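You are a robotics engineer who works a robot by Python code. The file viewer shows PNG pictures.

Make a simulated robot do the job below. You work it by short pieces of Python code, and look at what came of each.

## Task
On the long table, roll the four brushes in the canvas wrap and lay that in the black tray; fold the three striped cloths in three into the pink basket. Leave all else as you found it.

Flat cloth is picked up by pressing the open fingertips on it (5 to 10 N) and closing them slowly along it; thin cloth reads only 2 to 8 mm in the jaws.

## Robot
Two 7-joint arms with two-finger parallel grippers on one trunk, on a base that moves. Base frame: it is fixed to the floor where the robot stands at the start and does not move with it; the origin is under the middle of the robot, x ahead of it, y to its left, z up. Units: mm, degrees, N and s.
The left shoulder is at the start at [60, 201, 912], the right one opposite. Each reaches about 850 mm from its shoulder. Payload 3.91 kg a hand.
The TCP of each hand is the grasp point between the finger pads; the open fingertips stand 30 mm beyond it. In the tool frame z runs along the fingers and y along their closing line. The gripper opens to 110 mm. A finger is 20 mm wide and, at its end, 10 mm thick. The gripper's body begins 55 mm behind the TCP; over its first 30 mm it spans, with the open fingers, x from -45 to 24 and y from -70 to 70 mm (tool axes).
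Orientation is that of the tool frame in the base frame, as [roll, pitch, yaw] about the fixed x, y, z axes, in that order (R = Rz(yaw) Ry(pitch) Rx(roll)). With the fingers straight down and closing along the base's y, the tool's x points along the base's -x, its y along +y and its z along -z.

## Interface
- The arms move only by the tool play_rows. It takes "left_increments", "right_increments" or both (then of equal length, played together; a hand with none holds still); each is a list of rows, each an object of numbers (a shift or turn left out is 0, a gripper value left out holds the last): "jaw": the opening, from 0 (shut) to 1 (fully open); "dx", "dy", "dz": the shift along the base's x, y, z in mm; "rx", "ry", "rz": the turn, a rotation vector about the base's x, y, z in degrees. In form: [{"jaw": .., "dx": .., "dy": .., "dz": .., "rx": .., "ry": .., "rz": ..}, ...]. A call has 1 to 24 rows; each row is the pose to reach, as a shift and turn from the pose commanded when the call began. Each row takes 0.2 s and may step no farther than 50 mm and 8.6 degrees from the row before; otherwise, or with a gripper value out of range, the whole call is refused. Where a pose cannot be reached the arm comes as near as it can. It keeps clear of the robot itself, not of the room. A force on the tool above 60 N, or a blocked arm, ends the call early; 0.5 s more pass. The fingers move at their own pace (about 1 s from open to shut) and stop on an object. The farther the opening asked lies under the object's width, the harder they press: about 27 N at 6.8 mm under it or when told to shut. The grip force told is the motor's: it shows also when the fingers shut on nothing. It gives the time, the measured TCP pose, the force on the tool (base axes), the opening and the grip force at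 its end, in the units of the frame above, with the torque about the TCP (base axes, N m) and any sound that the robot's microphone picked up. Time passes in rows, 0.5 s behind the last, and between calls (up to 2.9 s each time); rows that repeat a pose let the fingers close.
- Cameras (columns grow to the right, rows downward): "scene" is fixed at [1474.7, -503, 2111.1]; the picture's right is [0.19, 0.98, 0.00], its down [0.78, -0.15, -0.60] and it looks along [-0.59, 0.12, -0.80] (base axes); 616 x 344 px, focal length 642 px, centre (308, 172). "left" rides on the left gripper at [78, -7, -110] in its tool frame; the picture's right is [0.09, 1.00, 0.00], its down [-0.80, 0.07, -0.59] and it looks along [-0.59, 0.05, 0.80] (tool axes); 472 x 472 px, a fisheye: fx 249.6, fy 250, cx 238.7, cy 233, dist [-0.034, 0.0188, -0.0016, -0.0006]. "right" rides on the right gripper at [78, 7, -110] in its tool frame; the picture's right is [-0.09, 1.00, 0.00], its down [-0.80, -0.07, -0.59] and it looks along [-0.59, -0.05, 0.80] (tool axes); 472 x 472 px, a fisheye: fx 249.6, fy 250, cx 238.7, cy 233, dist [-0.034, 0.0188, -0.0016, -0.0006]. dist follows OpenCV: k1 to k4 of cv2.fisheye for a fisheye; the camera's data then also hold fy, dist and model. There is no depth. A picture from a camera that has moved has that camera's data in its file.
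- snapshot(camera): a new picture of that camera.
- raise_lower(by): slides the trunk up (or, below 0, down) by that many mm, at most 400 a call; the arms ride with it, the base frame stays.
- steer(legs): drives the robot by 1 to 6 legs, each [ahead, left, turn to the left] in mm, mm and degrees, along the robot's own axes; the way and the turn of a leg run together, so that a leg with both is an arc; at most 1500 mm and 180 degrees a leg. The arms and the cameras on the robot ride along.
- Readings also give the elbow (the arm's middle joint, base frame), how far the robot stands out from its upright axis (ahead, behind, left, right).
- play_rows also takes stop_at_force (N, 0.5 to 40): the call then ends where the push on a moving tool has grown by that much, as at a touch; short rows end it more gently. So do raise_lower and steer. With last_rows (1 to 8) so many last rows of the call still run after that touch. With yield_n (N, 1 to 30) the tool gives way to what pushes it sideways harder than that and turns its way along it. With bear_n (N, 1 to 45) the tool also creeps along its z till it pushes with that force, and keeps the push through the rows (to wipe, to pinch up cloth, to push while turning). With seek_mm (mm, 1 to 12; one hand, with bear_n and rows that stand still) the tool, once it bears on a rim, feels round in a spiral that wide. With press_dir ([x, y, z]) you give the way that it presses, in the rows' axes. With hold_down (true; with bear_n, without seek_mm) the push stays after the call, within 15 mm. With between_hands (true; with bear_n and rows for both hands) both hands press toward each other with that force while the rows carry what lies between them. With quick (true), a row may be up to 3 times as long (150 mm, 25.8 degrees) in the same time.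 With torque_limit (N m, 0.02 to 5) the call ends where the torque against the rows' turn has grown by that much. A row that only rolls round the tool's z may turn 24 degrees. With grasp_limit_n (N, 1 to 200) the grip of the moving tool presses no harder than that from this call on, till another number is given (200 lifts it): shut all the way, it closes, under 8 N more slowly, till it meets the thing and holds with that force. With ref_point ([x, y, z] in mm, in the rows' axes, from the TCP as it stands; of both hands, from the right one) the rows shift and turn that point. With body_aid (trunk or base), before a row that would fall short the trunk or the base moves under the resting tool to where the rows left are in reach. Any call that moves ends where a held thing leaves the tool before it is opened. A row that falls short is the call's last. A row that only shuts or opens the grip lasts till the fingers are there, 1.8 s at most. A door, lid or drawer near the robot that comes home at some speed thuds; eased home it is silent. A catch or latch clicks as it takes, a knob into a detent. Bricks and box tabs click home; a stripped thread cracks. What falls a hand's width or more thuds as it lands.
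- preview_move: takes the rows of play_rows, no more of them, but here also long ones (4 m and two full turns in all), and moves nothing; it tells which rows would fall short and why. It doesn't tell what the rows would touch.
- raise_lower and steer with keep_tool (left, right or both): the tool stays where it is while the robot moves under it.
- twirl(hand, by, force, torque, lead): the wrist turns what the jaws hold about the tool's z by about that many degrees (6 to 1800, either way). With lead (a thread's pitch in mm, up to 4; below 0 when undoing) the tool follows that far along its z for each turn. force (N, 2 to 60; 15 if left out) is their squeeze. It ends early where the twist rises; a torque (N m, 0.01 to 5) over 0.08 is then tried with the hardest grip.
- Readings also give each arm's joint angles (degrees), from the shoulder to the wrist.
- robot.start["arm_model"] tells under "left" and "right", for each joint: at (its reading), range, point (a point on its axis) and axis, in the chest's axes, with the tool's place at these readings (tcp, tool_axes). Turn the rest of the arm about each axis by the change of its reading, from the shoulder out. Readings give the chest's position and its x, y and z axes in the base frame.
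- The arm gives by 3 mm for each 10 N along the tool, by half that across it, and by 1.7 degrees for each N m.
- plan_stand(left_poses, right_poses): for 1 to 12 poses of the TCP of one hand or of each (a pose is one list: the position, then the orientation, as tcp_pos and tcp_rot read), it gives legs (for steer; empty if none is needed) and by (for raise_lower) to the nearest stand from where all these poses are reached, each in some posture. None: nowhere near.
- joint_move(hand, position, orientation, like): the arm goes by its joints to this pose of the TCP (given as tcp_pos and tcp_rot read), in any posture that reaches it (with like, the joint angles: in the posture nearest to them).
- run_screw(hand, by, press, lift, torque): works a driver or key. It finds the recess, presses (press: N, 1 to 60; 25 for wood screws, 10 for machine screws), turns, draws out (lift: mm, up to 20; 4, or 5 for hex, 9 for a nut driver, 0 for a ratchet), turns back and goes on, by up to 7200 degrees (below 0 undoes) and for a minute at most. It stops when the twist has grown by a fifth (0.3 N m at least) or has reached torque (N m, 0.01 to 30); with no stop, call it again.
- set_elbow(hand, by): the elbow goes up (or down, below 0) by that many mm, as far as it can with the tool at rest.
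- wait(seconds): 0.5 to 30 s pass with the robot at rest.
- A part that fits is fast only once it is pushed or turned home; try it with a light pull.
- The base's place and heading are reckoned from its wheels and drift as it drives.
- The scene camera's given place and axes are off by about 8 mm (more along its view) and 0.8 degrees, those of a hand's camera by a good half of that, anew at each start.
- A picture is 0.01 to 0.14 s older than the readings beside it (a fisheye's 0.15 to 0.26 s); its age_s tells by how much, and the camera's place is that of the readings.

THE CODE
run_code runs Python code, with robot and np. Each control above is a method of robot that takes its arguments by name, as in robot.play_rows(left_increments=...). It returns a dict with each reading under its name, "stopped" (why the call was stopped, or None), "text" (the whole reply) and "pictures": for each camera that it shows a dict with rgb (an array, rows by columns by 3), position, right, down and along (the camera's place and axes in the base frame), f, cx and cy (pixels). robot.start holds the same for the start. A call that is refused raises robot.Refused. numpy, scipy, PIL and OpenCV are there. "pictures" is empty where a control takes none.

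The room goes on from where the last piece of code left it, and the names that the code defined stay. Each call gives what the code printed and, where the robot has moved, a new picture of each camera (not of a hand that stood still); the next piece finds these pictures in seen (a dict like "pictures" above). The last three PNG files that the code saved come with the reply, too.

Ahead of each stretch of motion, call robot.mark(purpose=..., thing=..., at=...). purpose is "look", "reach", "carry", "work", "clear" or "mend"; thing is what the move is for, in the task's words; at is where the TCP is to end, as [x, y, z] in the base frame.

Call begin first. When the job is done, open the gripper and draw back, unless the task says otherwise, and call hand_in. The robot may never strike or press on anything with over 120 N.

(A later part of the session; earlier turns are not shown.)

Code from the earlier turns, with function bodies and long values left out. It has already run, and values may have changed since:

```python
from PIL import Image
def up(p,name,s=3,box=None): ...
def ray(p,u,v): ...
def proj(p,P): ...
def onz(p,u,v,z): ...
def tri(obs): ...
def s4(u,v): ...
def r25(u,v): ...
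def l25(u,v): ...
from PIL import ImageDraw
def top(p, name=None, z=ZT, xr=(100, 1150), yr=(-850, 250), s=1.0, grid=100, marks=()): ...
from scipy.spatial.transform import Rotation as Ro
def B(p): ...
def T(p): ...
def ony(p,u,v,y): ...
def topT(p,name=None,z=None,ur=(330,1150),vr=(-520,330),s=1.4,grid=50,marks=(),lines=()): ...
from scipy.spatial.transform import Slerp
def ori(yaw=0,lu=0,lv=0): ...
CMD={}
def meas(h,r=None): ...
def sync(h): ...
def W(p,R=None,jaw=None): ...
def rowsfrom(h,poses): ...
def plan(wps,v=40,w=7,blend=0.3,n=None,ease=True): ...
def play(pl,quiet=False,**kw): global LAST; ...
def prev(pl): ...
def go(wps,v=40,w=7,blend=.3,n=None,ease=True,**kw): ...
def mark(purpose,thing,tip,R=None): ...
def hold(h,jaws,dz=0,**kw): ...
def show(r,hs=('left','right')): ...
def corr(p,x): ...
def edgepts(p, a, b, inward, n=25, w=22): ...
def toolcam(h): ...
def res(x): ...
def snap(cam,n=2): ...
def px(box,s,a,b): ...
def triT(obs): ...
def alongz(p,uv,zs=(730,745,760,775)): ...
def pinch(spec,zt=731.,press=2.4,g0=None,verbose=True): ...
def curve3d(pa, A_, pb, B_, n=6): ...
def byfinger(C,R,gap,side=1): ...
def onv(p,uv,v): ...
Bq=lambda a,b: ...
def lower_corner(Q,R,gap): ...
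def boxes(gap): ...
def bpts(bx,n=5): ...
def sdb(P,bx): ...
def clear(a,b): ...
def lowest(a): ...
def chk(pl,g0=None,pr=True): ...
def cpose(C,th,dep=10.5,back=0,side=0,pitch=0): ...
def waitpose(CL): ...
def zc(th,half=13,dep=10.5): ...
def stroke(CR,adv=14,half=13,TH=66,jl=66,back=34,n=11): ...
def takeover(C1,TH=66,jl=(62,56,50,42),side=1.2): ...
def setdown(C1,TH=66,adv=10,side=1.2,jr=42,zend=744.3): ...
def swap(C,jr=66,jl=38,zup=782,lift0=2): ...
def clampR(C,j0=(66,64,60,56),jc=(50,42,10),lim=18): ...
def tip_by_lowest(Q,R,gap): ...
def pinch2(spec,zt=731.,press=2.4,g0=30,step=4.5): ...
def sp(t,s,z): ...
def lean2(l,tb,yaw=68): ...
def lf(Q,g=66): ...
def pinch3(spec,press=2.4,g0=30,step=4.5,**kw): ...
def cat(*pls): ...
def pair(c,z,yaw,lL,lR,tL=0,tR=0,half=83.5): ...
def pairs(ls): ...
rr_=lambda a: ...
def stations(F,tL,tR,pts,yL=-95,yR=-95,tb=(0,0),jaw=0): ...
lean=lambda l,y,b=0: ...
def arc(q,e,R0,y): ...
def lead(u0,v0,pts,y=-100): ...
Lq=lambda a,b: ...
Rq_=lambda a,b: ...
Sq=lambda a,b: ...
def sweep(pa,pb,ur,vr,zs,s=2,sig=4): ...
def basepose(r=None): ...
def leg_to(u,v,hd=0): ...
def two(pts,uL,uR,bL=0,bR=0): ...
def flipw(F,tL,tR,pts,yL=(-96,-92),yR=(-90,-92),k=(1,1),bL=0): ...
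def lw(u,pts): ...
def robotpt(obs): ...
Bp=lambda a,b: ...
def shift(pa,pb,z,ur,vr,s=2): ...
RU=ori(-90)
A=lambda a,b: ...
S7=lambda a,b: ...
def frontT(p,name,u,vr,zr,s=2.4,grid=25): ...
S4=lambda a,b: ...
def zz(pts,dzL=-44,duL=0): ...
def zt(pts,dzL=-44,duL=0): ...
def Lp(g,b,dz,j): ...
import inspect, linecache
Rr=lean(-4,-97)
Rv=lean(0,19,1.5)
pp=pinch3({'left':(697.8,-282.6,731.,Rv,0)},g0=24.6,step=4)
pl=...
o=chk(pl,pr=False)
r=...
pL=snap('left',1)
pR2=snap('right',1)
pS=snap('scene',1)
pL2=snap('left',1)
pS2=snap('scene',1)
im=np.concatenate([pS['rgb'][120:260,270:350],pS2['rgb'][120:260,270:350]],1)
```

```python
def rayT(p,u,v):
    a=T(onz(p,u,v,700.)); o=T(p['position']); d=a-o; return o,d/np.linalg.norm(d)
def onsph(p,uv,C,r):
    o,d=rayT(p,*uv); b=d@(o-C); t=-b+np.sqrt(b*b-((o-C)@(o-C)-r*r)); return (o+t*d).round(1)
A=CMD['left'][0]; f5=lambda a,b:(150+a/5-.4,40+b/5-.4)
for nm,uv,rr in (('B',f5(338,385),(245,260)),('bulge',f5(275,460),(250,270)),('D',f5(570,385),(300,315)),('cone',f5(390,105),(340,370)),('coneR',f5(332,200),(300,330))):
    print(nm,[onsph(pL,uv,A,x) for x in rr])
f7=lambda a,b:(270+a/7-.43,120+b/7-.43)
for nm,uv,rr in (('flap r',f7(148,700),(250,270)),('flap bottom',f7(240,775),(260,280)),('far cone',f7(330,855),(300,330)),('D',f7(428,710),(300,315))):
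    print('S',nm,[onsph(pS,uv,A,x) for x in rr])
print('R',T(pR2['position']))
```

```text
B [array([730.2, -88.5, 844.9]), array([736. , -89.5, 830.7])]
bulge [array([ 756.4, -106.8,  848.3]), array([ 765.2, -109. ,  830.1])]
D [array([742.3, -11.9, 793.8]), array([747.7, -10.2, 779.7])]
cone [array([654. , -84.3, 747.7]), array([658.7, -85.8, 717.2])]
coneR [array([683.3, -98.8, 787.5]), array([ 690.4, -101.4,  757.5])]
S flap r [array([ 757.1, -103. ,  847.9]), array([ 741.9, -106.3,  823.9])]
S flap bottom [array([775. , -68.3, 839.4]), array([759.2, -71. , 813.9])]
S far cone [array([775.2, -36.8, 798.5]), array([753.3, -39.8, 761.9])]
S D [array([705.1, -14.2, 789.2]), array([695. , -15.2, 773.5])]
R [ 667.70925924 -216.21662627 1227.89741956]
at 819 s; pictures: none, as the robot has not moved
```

```python
def side(hd,tilt): return Ro.from_euler('z',hd-90,degrees=True)*lean(-tilt,-90,0)
Rs=side(70,68); dz_=Rs.apply([0,0,1]); print(dz_)
G=np.array([755,-92,846.]); P0=G-78*dz_
pl=plan({'right':[W([705,-235,975],Slerp([0,1],Ro.concatenate([CMD['right'][1],Rs]))(.55),35),W(P0-22*dz_+[0,0,6],Slerp([0,1],Ro.concatenate([CMD['right'][1],Rs]))(.95),52),W(P0,Rs,52)]},v=32,w=7.5,blend=.5)
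o=chk(pl,pr=False); print(o.min(0),len(pl['right'])); r=prev(pl)
if 'every row' in r['text'] and o[:,0].min()>8:
    mark('mend','teal striped cloth',G,Rs)
    r=play(pl)
    pL=snap('left',1);pR2=snap('right',2);pS=snap('scene',2)
    up(pL,'a.png',4,(130,40,330,240)); up(pR2,'b.png',3.4,(90,0,390,280)); up(pS,'c.png',5,(200,110,360,270))
```

```text
[ 0.31711555  0.87126783 -0.37460659]
[  70.44047973 1082.96403268  864.21378149] 12
preview 12 rows: every row is in reach
L tip [ 689.8  -61.9 1085.3] lean [-11.9   0.1] F [ 0.4 -0.  -0.1] gap 1.9 g 27.4 j [-9, 38, 37, 79, -46, 78, 52]
R tip [ 729.9 -160.3  874.8] lean [-40.2 -66.6] F [ 0.4  0.1 -0.6] gap 51.5 g 0.0 j [54, 78, 61, 95, -21, 27, 95]
  | stops so far: 1
at 821 s; pictures: scene, right, a.png, b.png, c.png
```

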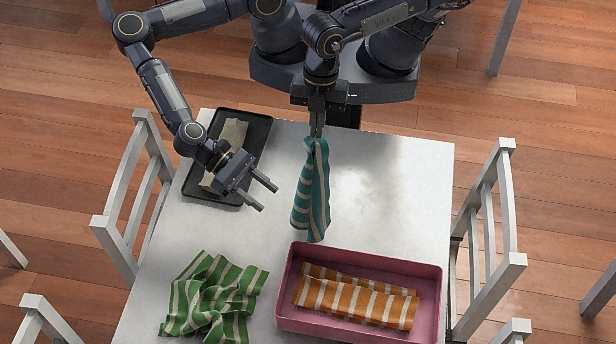

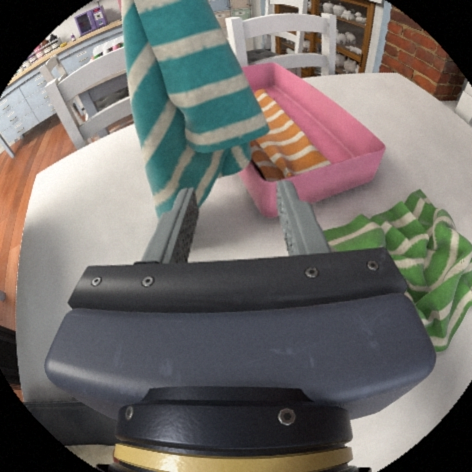

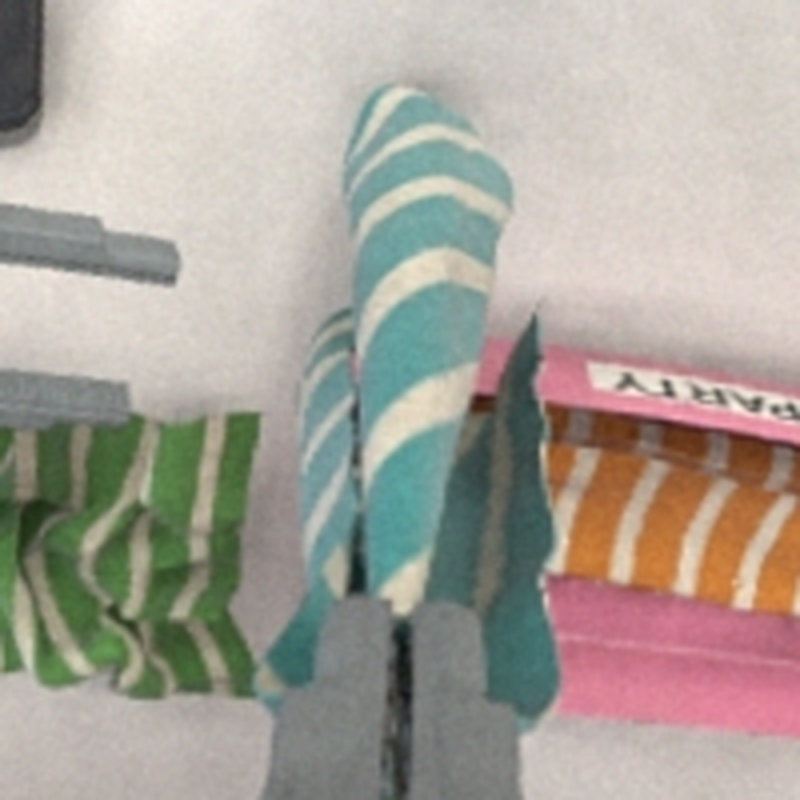

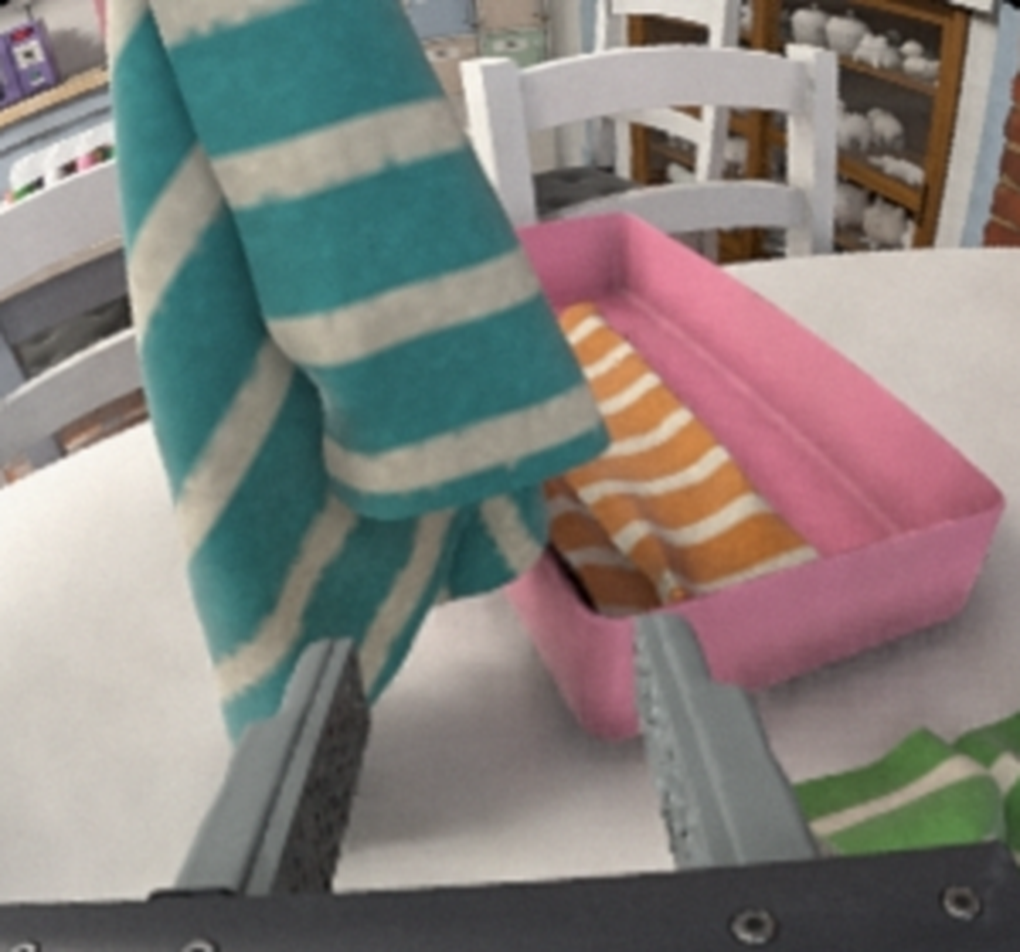

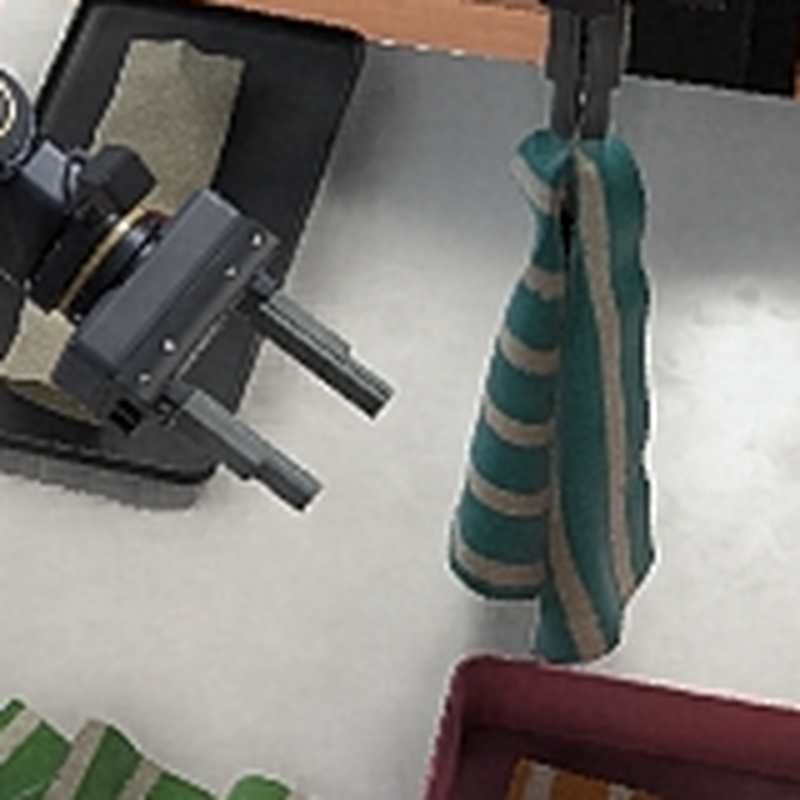

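```python
pS=snap('scene',6); pR2=snap('right',3); pL=snap('left',2)
fR=lambda a,b:(90+a/3.4-.35,b/3.4-.35); fS=lambda a,b:(200+a/5-.4,110+b/5-.4)
print('corner',triT([(pR2,fR(608,445)),(pS,fS(545,597))]))
print('stripe1 end',triT([(pR2,fR(590,408)),(pS,fS(546,578))]))
print('stripe2 end',triT([(pR2,fR(530,272)),(pS,fS(549,505))]))
print('stripe3 end',triT([(pR2,fR(455,122)),(pS,fS(551,437))]))
for nm,uv in (('corner',fR(608,445)),('mid',fR(480,492)),('low',fR(390,518)),('fold',fR(328,470))):
    print(nm,[onsph(pR2,uv,A,x) for x in (255,265,275)])
up(pS,'c.png',9,(270,120,350,250)); up(pR2,'b.png',4,(100,0,320,230))
```

```text
corner (array([789. , -64. , 853.1]), [12.2, 12.2])
stripe1 end (array([785.6, -62.8, 865.9]), [10.5, 10.5])
stripe2 end (array([773.6, -61.2, 911.3]), [7.3, 7.3])
stripe3 end (array([762.5, -60. , 954.2]), [3.1, 3.1])
corner [array([794.5, -77.3, 853. ]), array([800.3, -66. , 844.2]), array([805.8, -55.2, 835.7])]
mid [array([757.8, -64.7, 839.3]), array([761.2, -53.1, 829.9]), array([764.5, -42. , 821. ])]
low [array([730.7, -55.8, 833.4]), array([732.5, -44.1, 824.1]), array([734.1, -32.9, 815.1])]
fold [array([719.1, -21.1, 834.9]), array([720. ,  -9.3, 827. ]), array([720.9,   2.1, 819.3])]
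at 821 s; pictures: c.png, b.png
```

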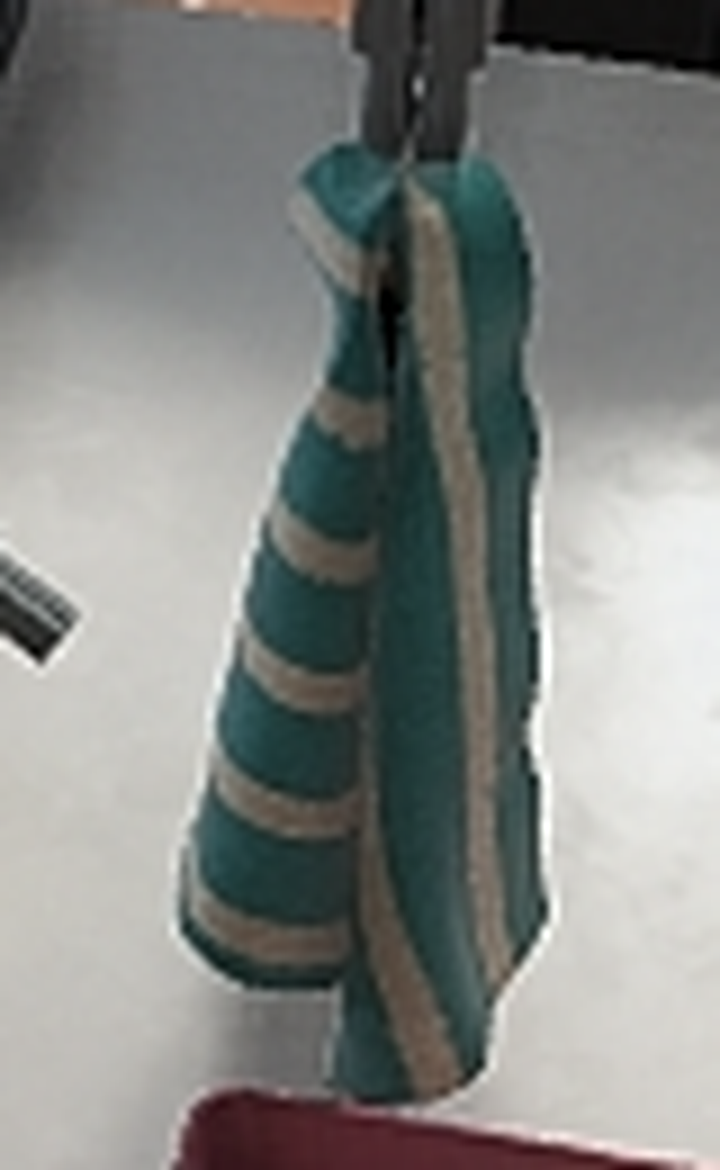

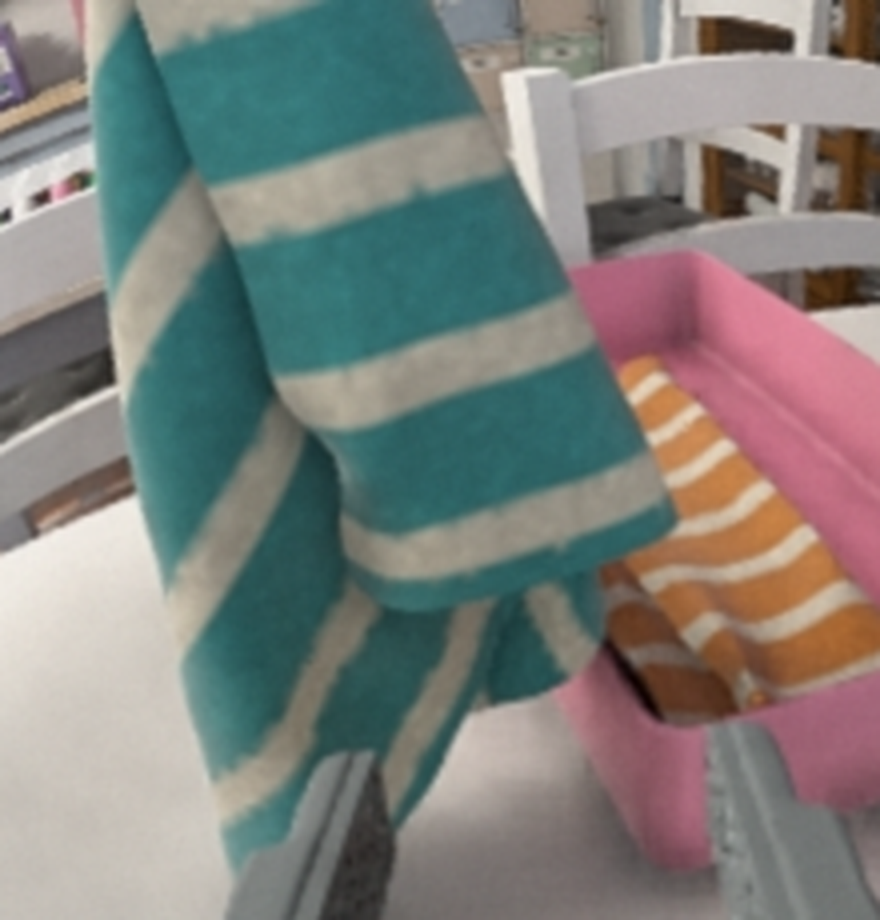

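```python
g4=lambda a,b:(100+a/4-.375,b/4-.375); g9=lambda a,b:(270+a/9-.44,120+b/9-.44)
im=Image.fromarray(pS['rgb']).crop((270,170,350,250)).resize((960,960),Image.LANCZOS); d=ImageDraw.Draw(im)
im2=Image.fromarray(pL['rgb']).crop((180,90,260,190)).resize((720,900),Image.LANCZOS); d2=ImageDraw.Draw(im2)
cols=['red','yellow','lime','cyan','magenta','white']
for c_,uv in zip(cols,[(675,525),(610,555),(540,578),(470,600),(410,610),(345,560)]):
    o,dd=rayT(pR2,*g4(*uv))
    for t in range(170,300,10):
        X=o+t*dd; q=proj(pS,B(X)); x=(q[0]+.5-270)*12; y=(q[1]+.5-170)*12; rr=5 if t%50==0 else 2
        d.ellipse([x-rr,y-rr,x+rr,y+rr],fill=c_)
        q=proj(pL,B(X)); x=(q[0]+.5-180)*9; y=(q[1]+.5-90)*9; d2.ellipse([x-rr,y-rr,x+rr,y+rr],fill=c_)
    print(c_,[(t,(o+t*dd).round(0).tolist(),round(np.linalg.norm(o+t*dd-A))) for t in (200,220,240,260)])
im.save('a.png'); im2.save('b.png')
```

```text
red [(200, [775.0, -116.0, 883.0], 226), (220, [782.0, -102.0, 872.0], 236), (240, [789.0, -87.0, 860.0], 247), (260, [797.0, -72.0, 849.0], 260)]
yellow [(200, [761.0, -114.0, 878.0], 225), (220, [768.0, -99.0, 866.0], 235), (240, [774.0, -84.0, 854.0], 246), (260, [780.0, -69.0, 843.0], 259)]
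lime [(200, [747.0, -111.0, 876.0], 223), (220, [752.0, -96.0, 863.0], 233), (240, [757.0, -81.0, 851.0], 244), (260, [762.0, -66.0, 839.0], 256)]
cyan [(200, [733.0, -109.0, 874.0], 221), (220, [737.0, -94.0, 861.0], 231), (240, [740.0, -78.0, 849.0], 242), (260, [743.0, -63.0, 837.0], 254)]
magenta [(200, [722.0, -106.0, 874.0], 218), (220, [724.0, -91.0, 862.0], 228), (240, [726.0, -75.0, 850.0], 239), (260, [728.0, -60.0, 837.0], 251)]
white [(200, [713.0, -98.0, 885.0], 204), (220, [714.0, -81.0, 874.0], 214), (240, [715.0, -65.0, 862.0], 224), (260, [716.0, -48.0, 851.0], 236)]
at 821 s; pictures: a.png, b.png
```

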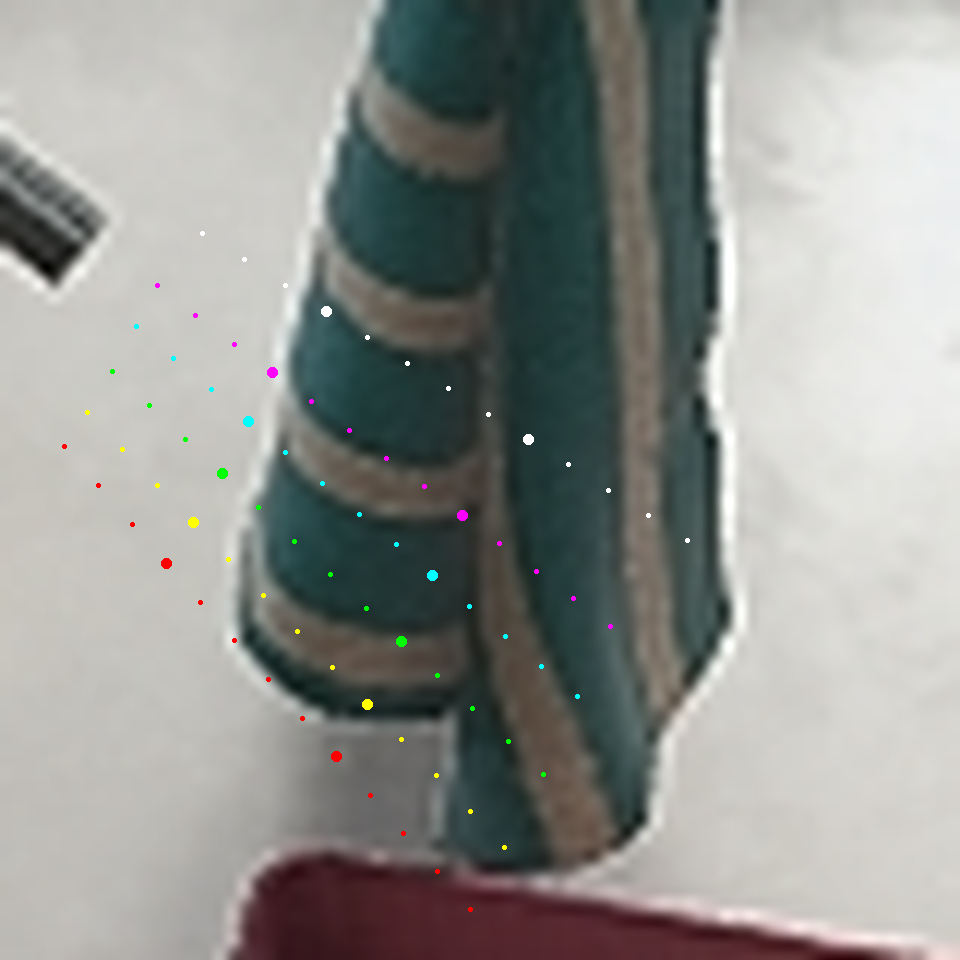

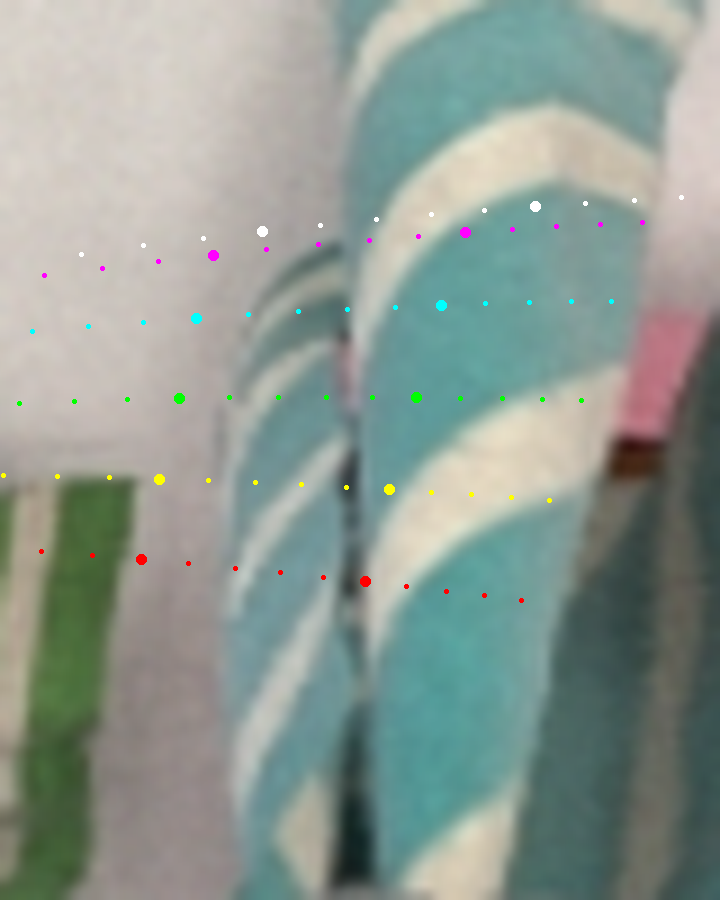

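```python
Rs2=side(85,68); dz_=Rs2.apply([0,0,1]); G=np.array([751,-85,878.])
pl=plan({'right':[W(G-48*dz_,Rs2,72),W(G,Rs2,72)]},v=14,w=6,blend=.25)
pc={'right':[(G,Rs2,j) for j in (58,44,30,16)]+[(G,Rs2,0),(G,Rs2,0)]}
r=prev(pl)
if 'every row' in r['text']:
    mark('mend','teal striped cloth',G,Rs2)
    r=play(cat(pl,pc))
    pL=snap('left',1);pR2=snap('right',1);pS=snap('scene',2)
    up(pL,'a.png',4,(130,40,330,240)); up(pR2,'b.png',3.4,(90,0,390,280)); up(pS,'c.png',5,(200,110,360,270))
```

```text
preview 8 rows: every row is in reach
L tip [ 689.9  -61.7 1085.2] lean [-11.9   0.1] F [ 0.5 -0.  -0.1] gap 1.9 g 26.9 j [-9, 38, 37, 80, -46, 78, 52]
R tip [750.9 -85.3 878.1] lean [-12.4 -67.9] F [ 0.4 -0.   0.4] gap 2.9 g 27.2 j [39, 84, 61, 78, -21, 43, 92]
  | stops so far: 1
at 832 s; pictures: scene, right, a.png, b.png, c.png
```

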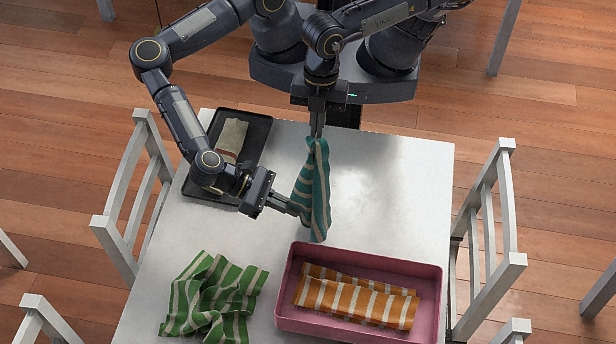

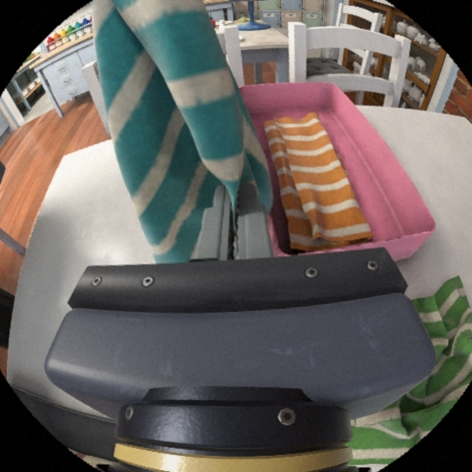

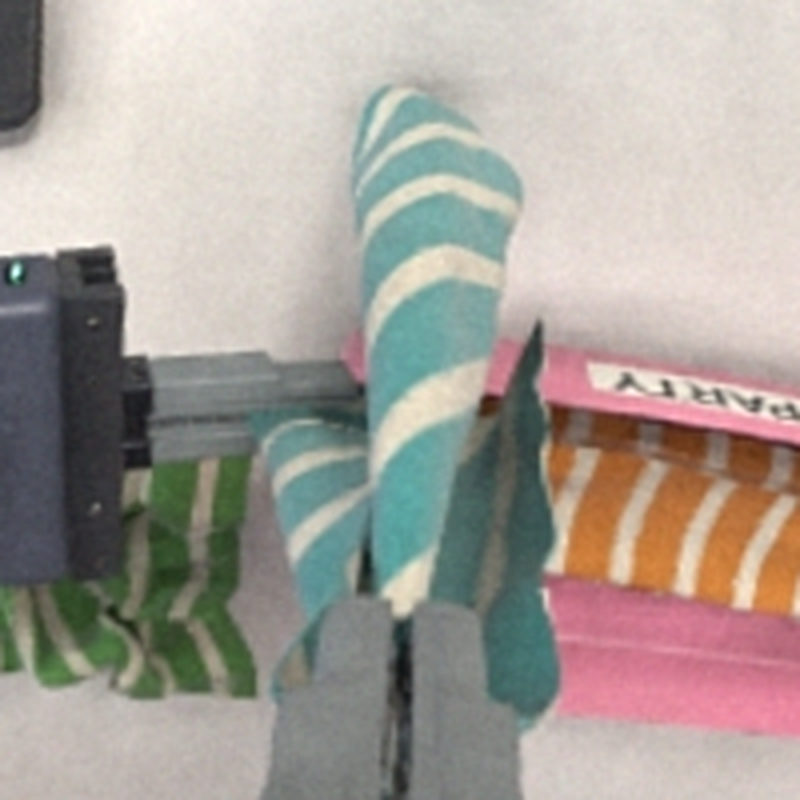

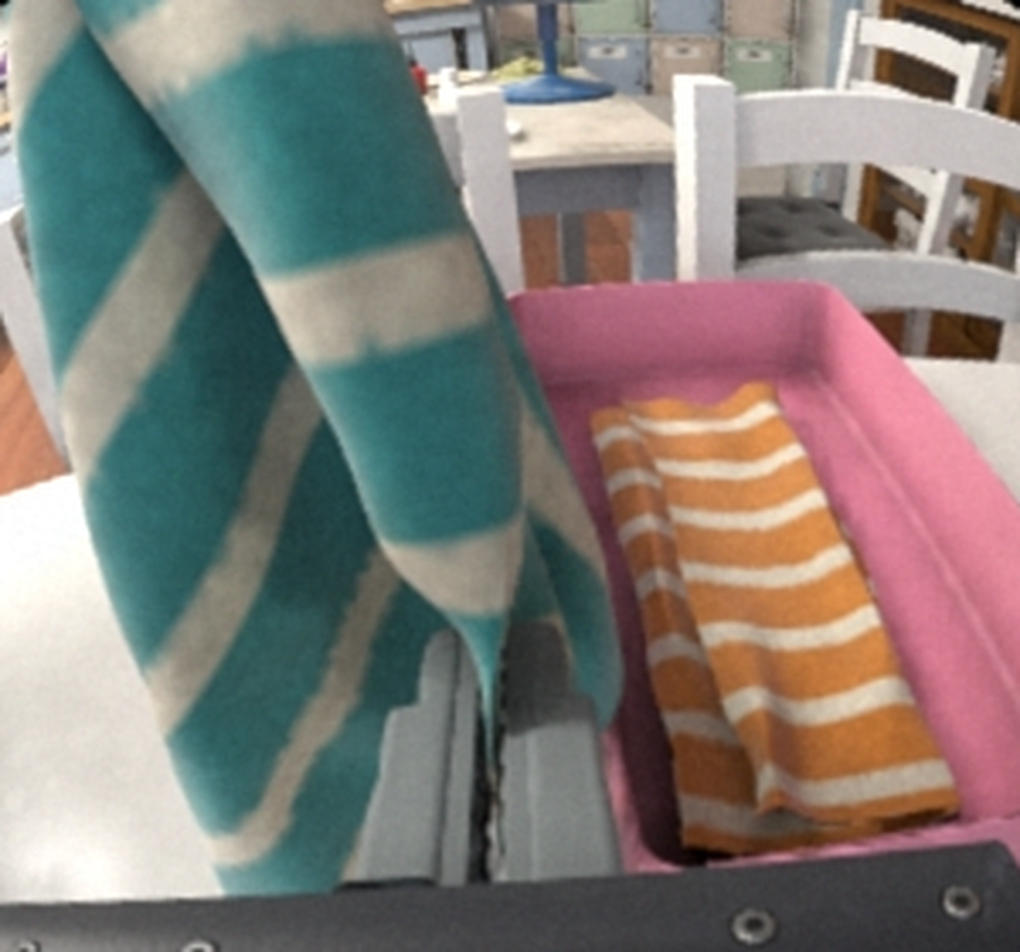

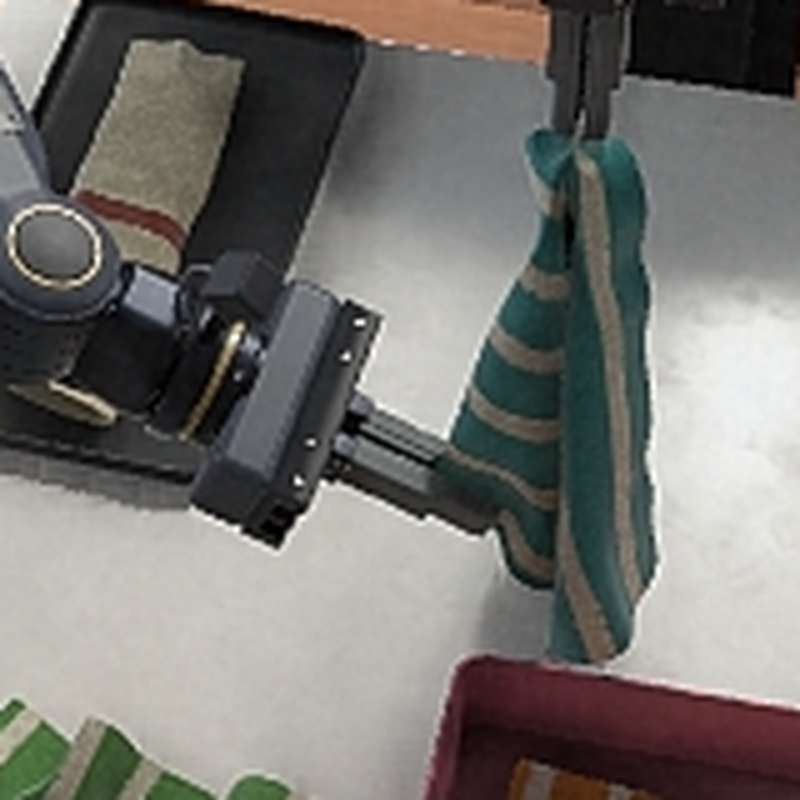

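```python
RA=CMD['right'][1]; RB=lean(0,-90,6); sl=Slerp([0,1],Ro.concatenate([RA,RB]))
mark('mend','teal striped cloth',(705,-175,990),RB)
pl=plan({'left':[W([700,-30,1085],lean(0,0,9),0),W([700,10,1070],lean(0,0,6),0),W([700,22,1052],lean(0,0,4),0)],
         'right':[W([732,-138,908],sl(.38),0),W([712,-168,962],sl(.78),0),W([705,-175,990],RB,0)]},v=18,w=6.5,blend=.5)
print([round(np.linalg.norm(a[0]-b[0])) for a,b in zip(pl['left'],pl['right'])])
o=chk(pl,pr=False); print(o.min(0),len(pl['left'])); r=prev(pl)
if 'every row' in r['text'] and o[:,0].min()>8: 
    r=play(pl)
    pL=snap('left',1);pR2=snap('right',1);pS=snap('scene',2)
    up(pL,'a.png',3,(30,20,350,280)); up(pR2,'b.png',3,(80,0,400,280)); frontT(pS,'c.png',705,(-250,120),(700,1100))
```

```text
[214, 210, 208, 208, 207, 205, 203, 204, 205, 206, 206, 206, 207]
[  37.         1051.30243526  872.61786203] 13
preview 13 rows: every row is in reach
L tip [ 699.4   21.  1051.7] lean [-3.8  0.1] F [0.2 0.2 0. ] gap 1.9 g 26.9 j [2, 38, 36, 79, -41, 79, 40]
R tip [ 704.4 -176.1  989.5] lean [-6.  0.] F [ 0.4 -0.3 -0.5] gap 2.9 g 26.9 j [2, 41, 32, 86, -45, 68, 134]
  | stops so far: 1
at 837 s; pictures: scene, right, left, a.png, b.png, c.png
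```

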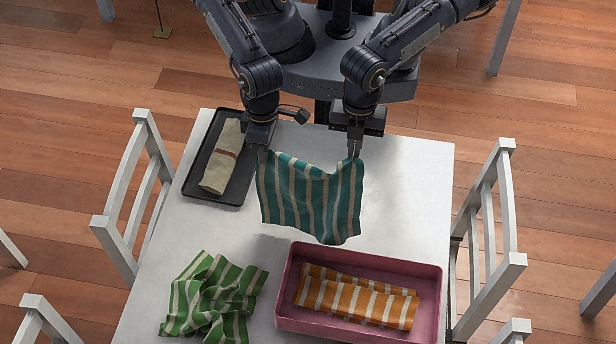

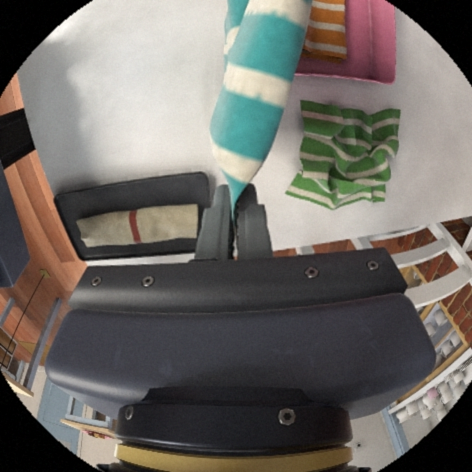

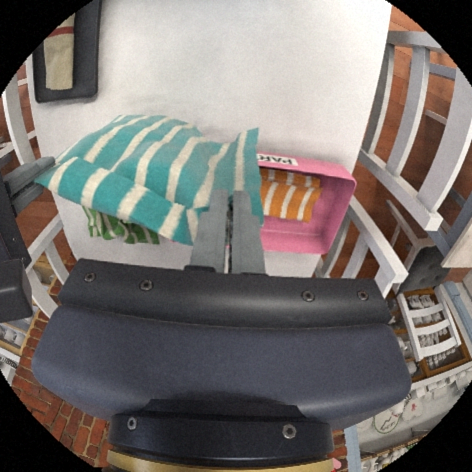

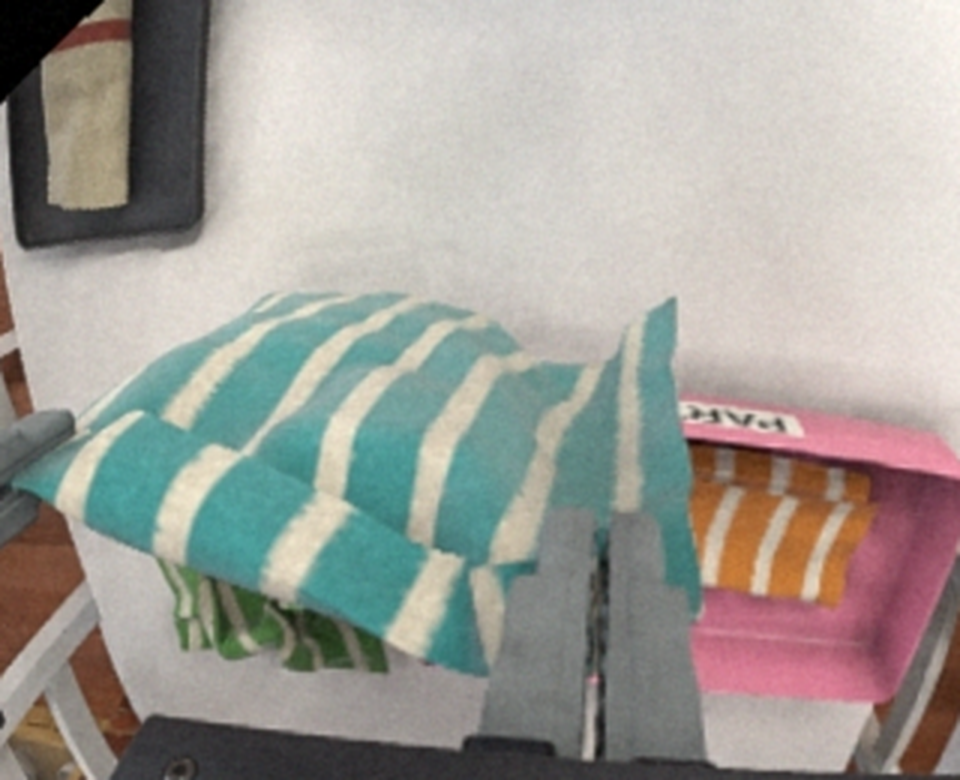

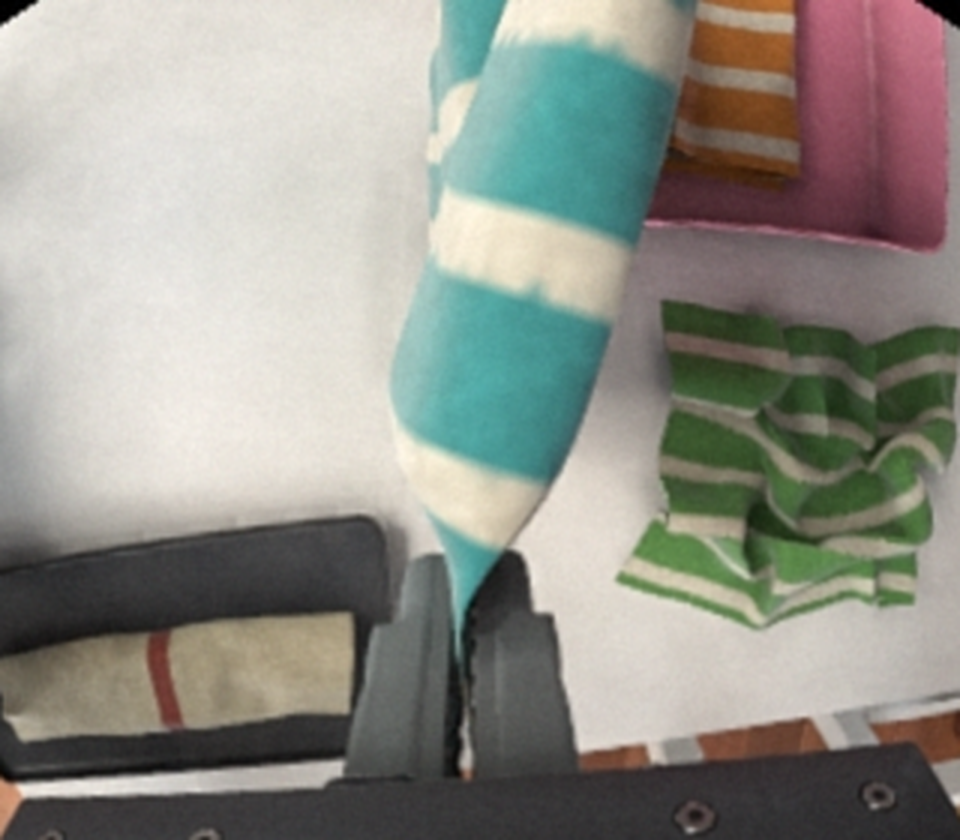

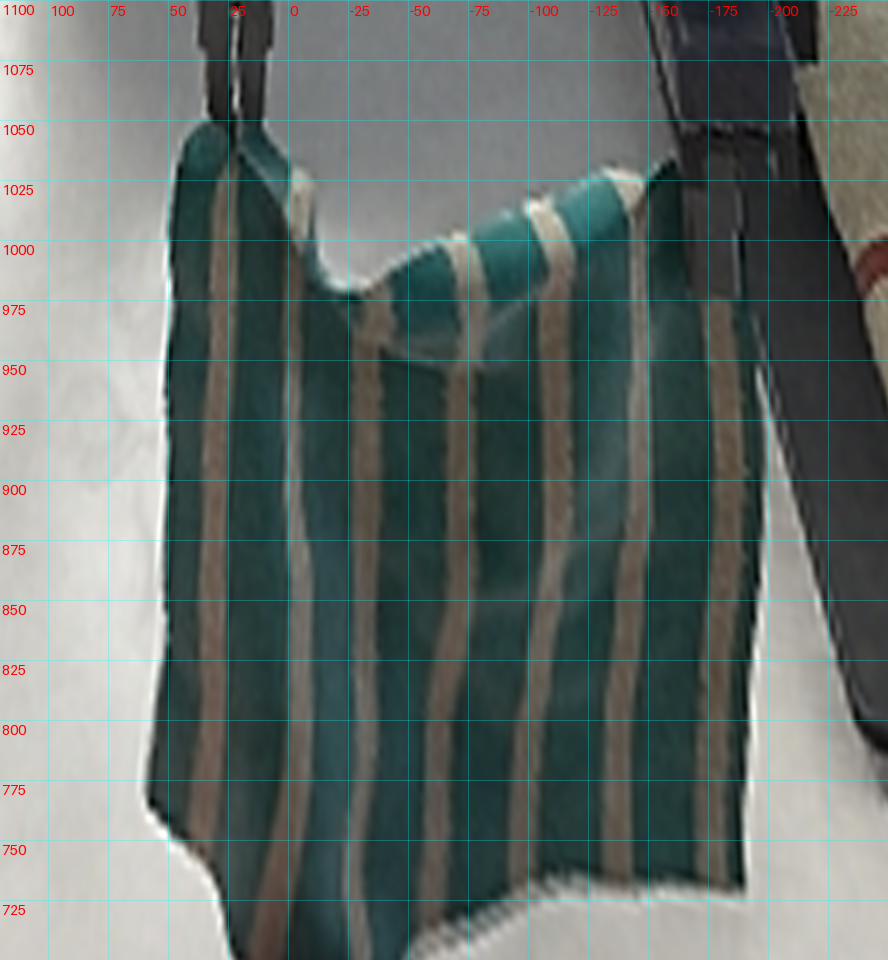

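```python
pL=snap('left',2);pR2=snap('right',1);pS=snap('scene',4)
up(pL,'a.png',4,(60,80,300,260)); up(pS,'b.png',7,(240,135,380,260))
```

```text
at 837 s; pictures: a.png, b.png
```

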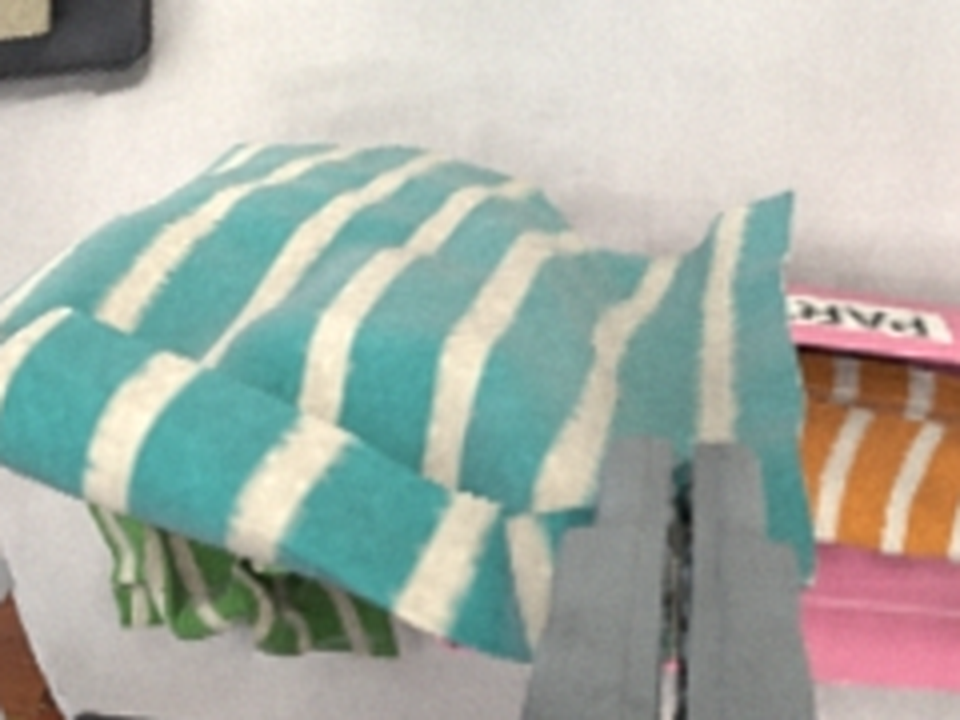

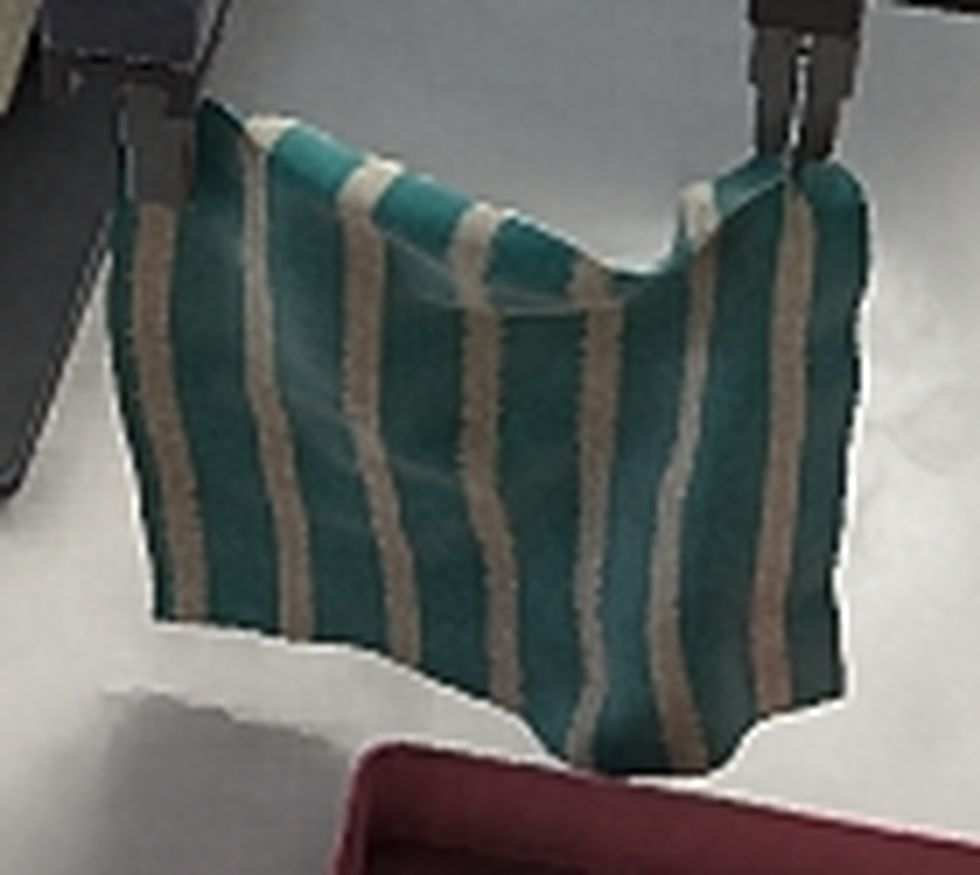

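```python
fL=lambda a,b:(60+a/4-.375,80+b/4-.375); fS=lambda a,b:(240+a/7-.43,135+b/7-.43)
for nm,a,b in (('BL',(793,190),(846,695)),('s1',(735,208),(772,712)),('s2',(668,258),(688,772)),('s3',(578,243),(580,762)),('s4',(525,186),(507,708)),('s5',(430,155),(405,662)),('s6',(335,148),(297,638)),('s7',(250,145),(192,622)),('BR',(236,144),(155,619))):
    print(nm,triT([(pL,fL(*a)),(pS,fS(*b))]))
```

```text
BL (array([723.9,  61.4, 782.7]), [0.8, 0.8])
s1 (array([735. ,  37.8, 782. ]), [0.1, 0.1])
s2 (array([761.9,  12.3, 778.2]), [0.7, 0.7])
s3 (array([760.5, -26.6, 770.8]), [2.0, 2.0])
s4 (array([737.9, -54.4, 760.7]), [0.2, 0.2])
s5 (array([724.7, -95.7, 759.7]), [2.6, 2.6])
s6 (array([ 721.2, -137.8,  760.5]), [5.5, 5.5])
s7 (array([ 719. , -178.6,  759.5]), [8.2, 8.2])
BR (array([ 718.7, -190.5,  755.1]), [6.0, 6.0])
at 837 s; pictures: none, as the robot has not moved
```

```python
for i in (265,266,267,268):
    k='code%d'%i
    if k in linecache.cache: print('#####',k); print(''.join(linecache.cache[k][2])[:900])
vL,vR=33,-198
def zw(pts,dzL=36,duL=-8,yl=0):
    w={'left':[],'right':[]}
    for q in pts:
        u,z,b=q[:3]; dz,du=(q[3],q[4]) if len(q)>3 else (dzL,duL)
        w['left'].append(W([u+du,vL,z+dz],lean(0,yl,b),0)); w['right'].append(W([u,vR,z],lean(0,-90,b),0))
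    return w
pa=plan(zw([(600,1000,3),(505,990,0),(492,966,0),(525,935,0),(640,835,0),(700,778,0,26,8),(728,752,0,6,16)]),v=20,w=5,blend=.5)
print([round(np.linalg.norm(a[0]-b[0])) for a,b in zip(pa['left'],pa['right'])])
o=chk(pa,pr=False); print(o.min(0),len(pa['left'])); r=prev(pa)
```

```text
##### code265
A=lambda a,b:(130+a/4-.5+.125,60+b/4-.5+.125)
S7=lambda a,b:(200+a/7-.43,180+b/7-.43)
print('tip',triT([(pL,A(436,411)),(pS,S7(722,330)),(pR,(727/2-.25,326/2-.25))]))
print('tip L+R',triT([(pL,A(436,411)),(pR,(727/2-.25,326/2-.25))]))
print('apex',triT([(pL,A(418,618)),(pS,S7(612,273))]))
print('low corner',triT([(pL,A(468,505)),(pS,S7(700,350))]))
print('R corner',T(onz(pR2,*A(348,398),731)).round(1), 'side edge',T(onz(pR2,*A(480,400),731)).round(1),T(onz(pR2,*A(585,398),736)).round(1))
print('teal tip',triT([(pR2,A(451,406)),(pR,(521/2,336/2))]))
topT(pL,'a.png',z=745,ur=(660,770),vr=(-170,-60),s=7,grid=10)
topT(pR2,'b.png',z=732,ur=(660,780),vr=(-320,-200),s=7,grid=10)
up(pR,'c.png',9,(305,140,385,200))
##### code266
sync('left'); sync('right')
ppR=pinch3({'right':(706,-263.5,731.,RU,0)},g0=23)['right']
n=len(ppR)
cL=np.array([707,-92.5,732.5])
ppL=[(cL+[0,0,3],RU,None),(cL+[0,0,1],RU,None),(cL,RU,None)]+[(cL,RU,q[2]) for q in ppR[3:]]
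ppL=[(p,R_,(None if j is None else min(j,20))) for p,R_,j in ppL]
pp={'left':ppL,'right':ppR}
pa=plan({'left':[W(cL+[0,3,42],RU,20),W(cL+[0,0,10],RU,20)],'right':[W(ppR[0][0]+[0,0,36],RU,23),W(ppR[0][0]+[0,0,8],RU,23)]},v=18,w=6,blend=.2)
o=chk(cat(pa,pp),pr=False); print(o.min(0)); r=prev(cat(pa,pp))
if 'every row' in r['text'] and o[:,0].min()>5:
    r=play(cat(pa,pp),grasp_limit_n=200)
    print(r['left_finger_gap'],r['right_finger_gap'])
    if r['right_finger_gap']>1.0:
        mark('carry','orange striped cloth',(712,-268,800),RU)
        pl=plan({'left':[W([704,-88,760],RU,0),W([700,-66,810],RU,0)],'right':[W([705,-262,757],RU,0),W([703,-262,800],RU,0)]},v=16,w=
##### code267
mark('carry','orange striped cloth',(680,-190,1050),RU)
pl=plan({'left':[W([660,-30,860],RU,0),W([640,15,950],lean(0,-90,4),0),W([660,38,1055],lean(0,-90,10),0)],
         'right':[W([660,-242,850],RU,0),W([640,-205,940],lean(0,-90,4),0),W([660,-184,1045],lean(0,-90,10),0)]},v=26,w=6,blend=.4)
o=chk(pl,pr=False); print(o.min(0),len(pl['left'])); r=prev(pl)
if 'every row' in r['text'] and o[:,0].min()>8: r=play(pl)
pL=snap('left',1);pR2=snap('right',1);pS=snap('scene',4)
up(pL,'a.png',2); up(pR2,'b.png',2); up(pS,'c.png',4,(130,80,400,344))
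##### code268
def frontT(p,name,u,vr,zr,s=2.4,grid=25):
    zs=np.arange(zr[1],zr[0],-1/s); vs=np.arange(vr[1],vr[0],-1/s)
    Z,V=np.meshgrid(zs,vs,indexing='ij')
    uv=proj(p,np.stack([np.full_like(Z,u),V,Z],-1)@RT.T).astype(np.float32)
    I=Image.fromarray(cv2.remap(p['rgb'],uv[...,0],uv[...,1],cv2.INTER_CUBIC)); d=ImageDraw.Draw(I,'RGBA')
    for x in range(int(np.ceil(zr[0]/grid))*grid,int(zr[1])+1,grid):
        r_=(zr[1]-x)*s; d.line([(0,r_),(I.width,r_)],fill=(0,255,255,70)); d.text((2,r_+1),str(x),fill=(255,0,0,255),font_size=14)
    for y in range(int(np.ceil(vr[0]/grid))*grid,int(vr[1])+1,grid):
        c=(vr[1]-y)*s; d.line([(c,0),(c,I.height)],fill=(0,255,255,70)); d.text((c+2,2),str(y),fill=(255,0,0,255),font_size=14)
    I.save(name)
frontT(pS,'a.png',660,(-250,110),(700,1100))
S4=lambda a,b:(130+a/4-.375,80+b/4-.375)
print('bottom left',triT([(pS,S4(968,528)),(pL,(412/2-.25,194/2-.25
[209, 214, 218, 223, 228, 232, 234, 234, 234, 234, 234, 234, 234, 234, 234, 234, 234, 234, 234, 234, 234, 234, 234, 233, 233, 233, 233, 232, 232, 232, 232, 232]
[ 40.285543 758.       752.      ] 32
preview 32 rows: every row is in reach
at 837 s; pictures: scene
```

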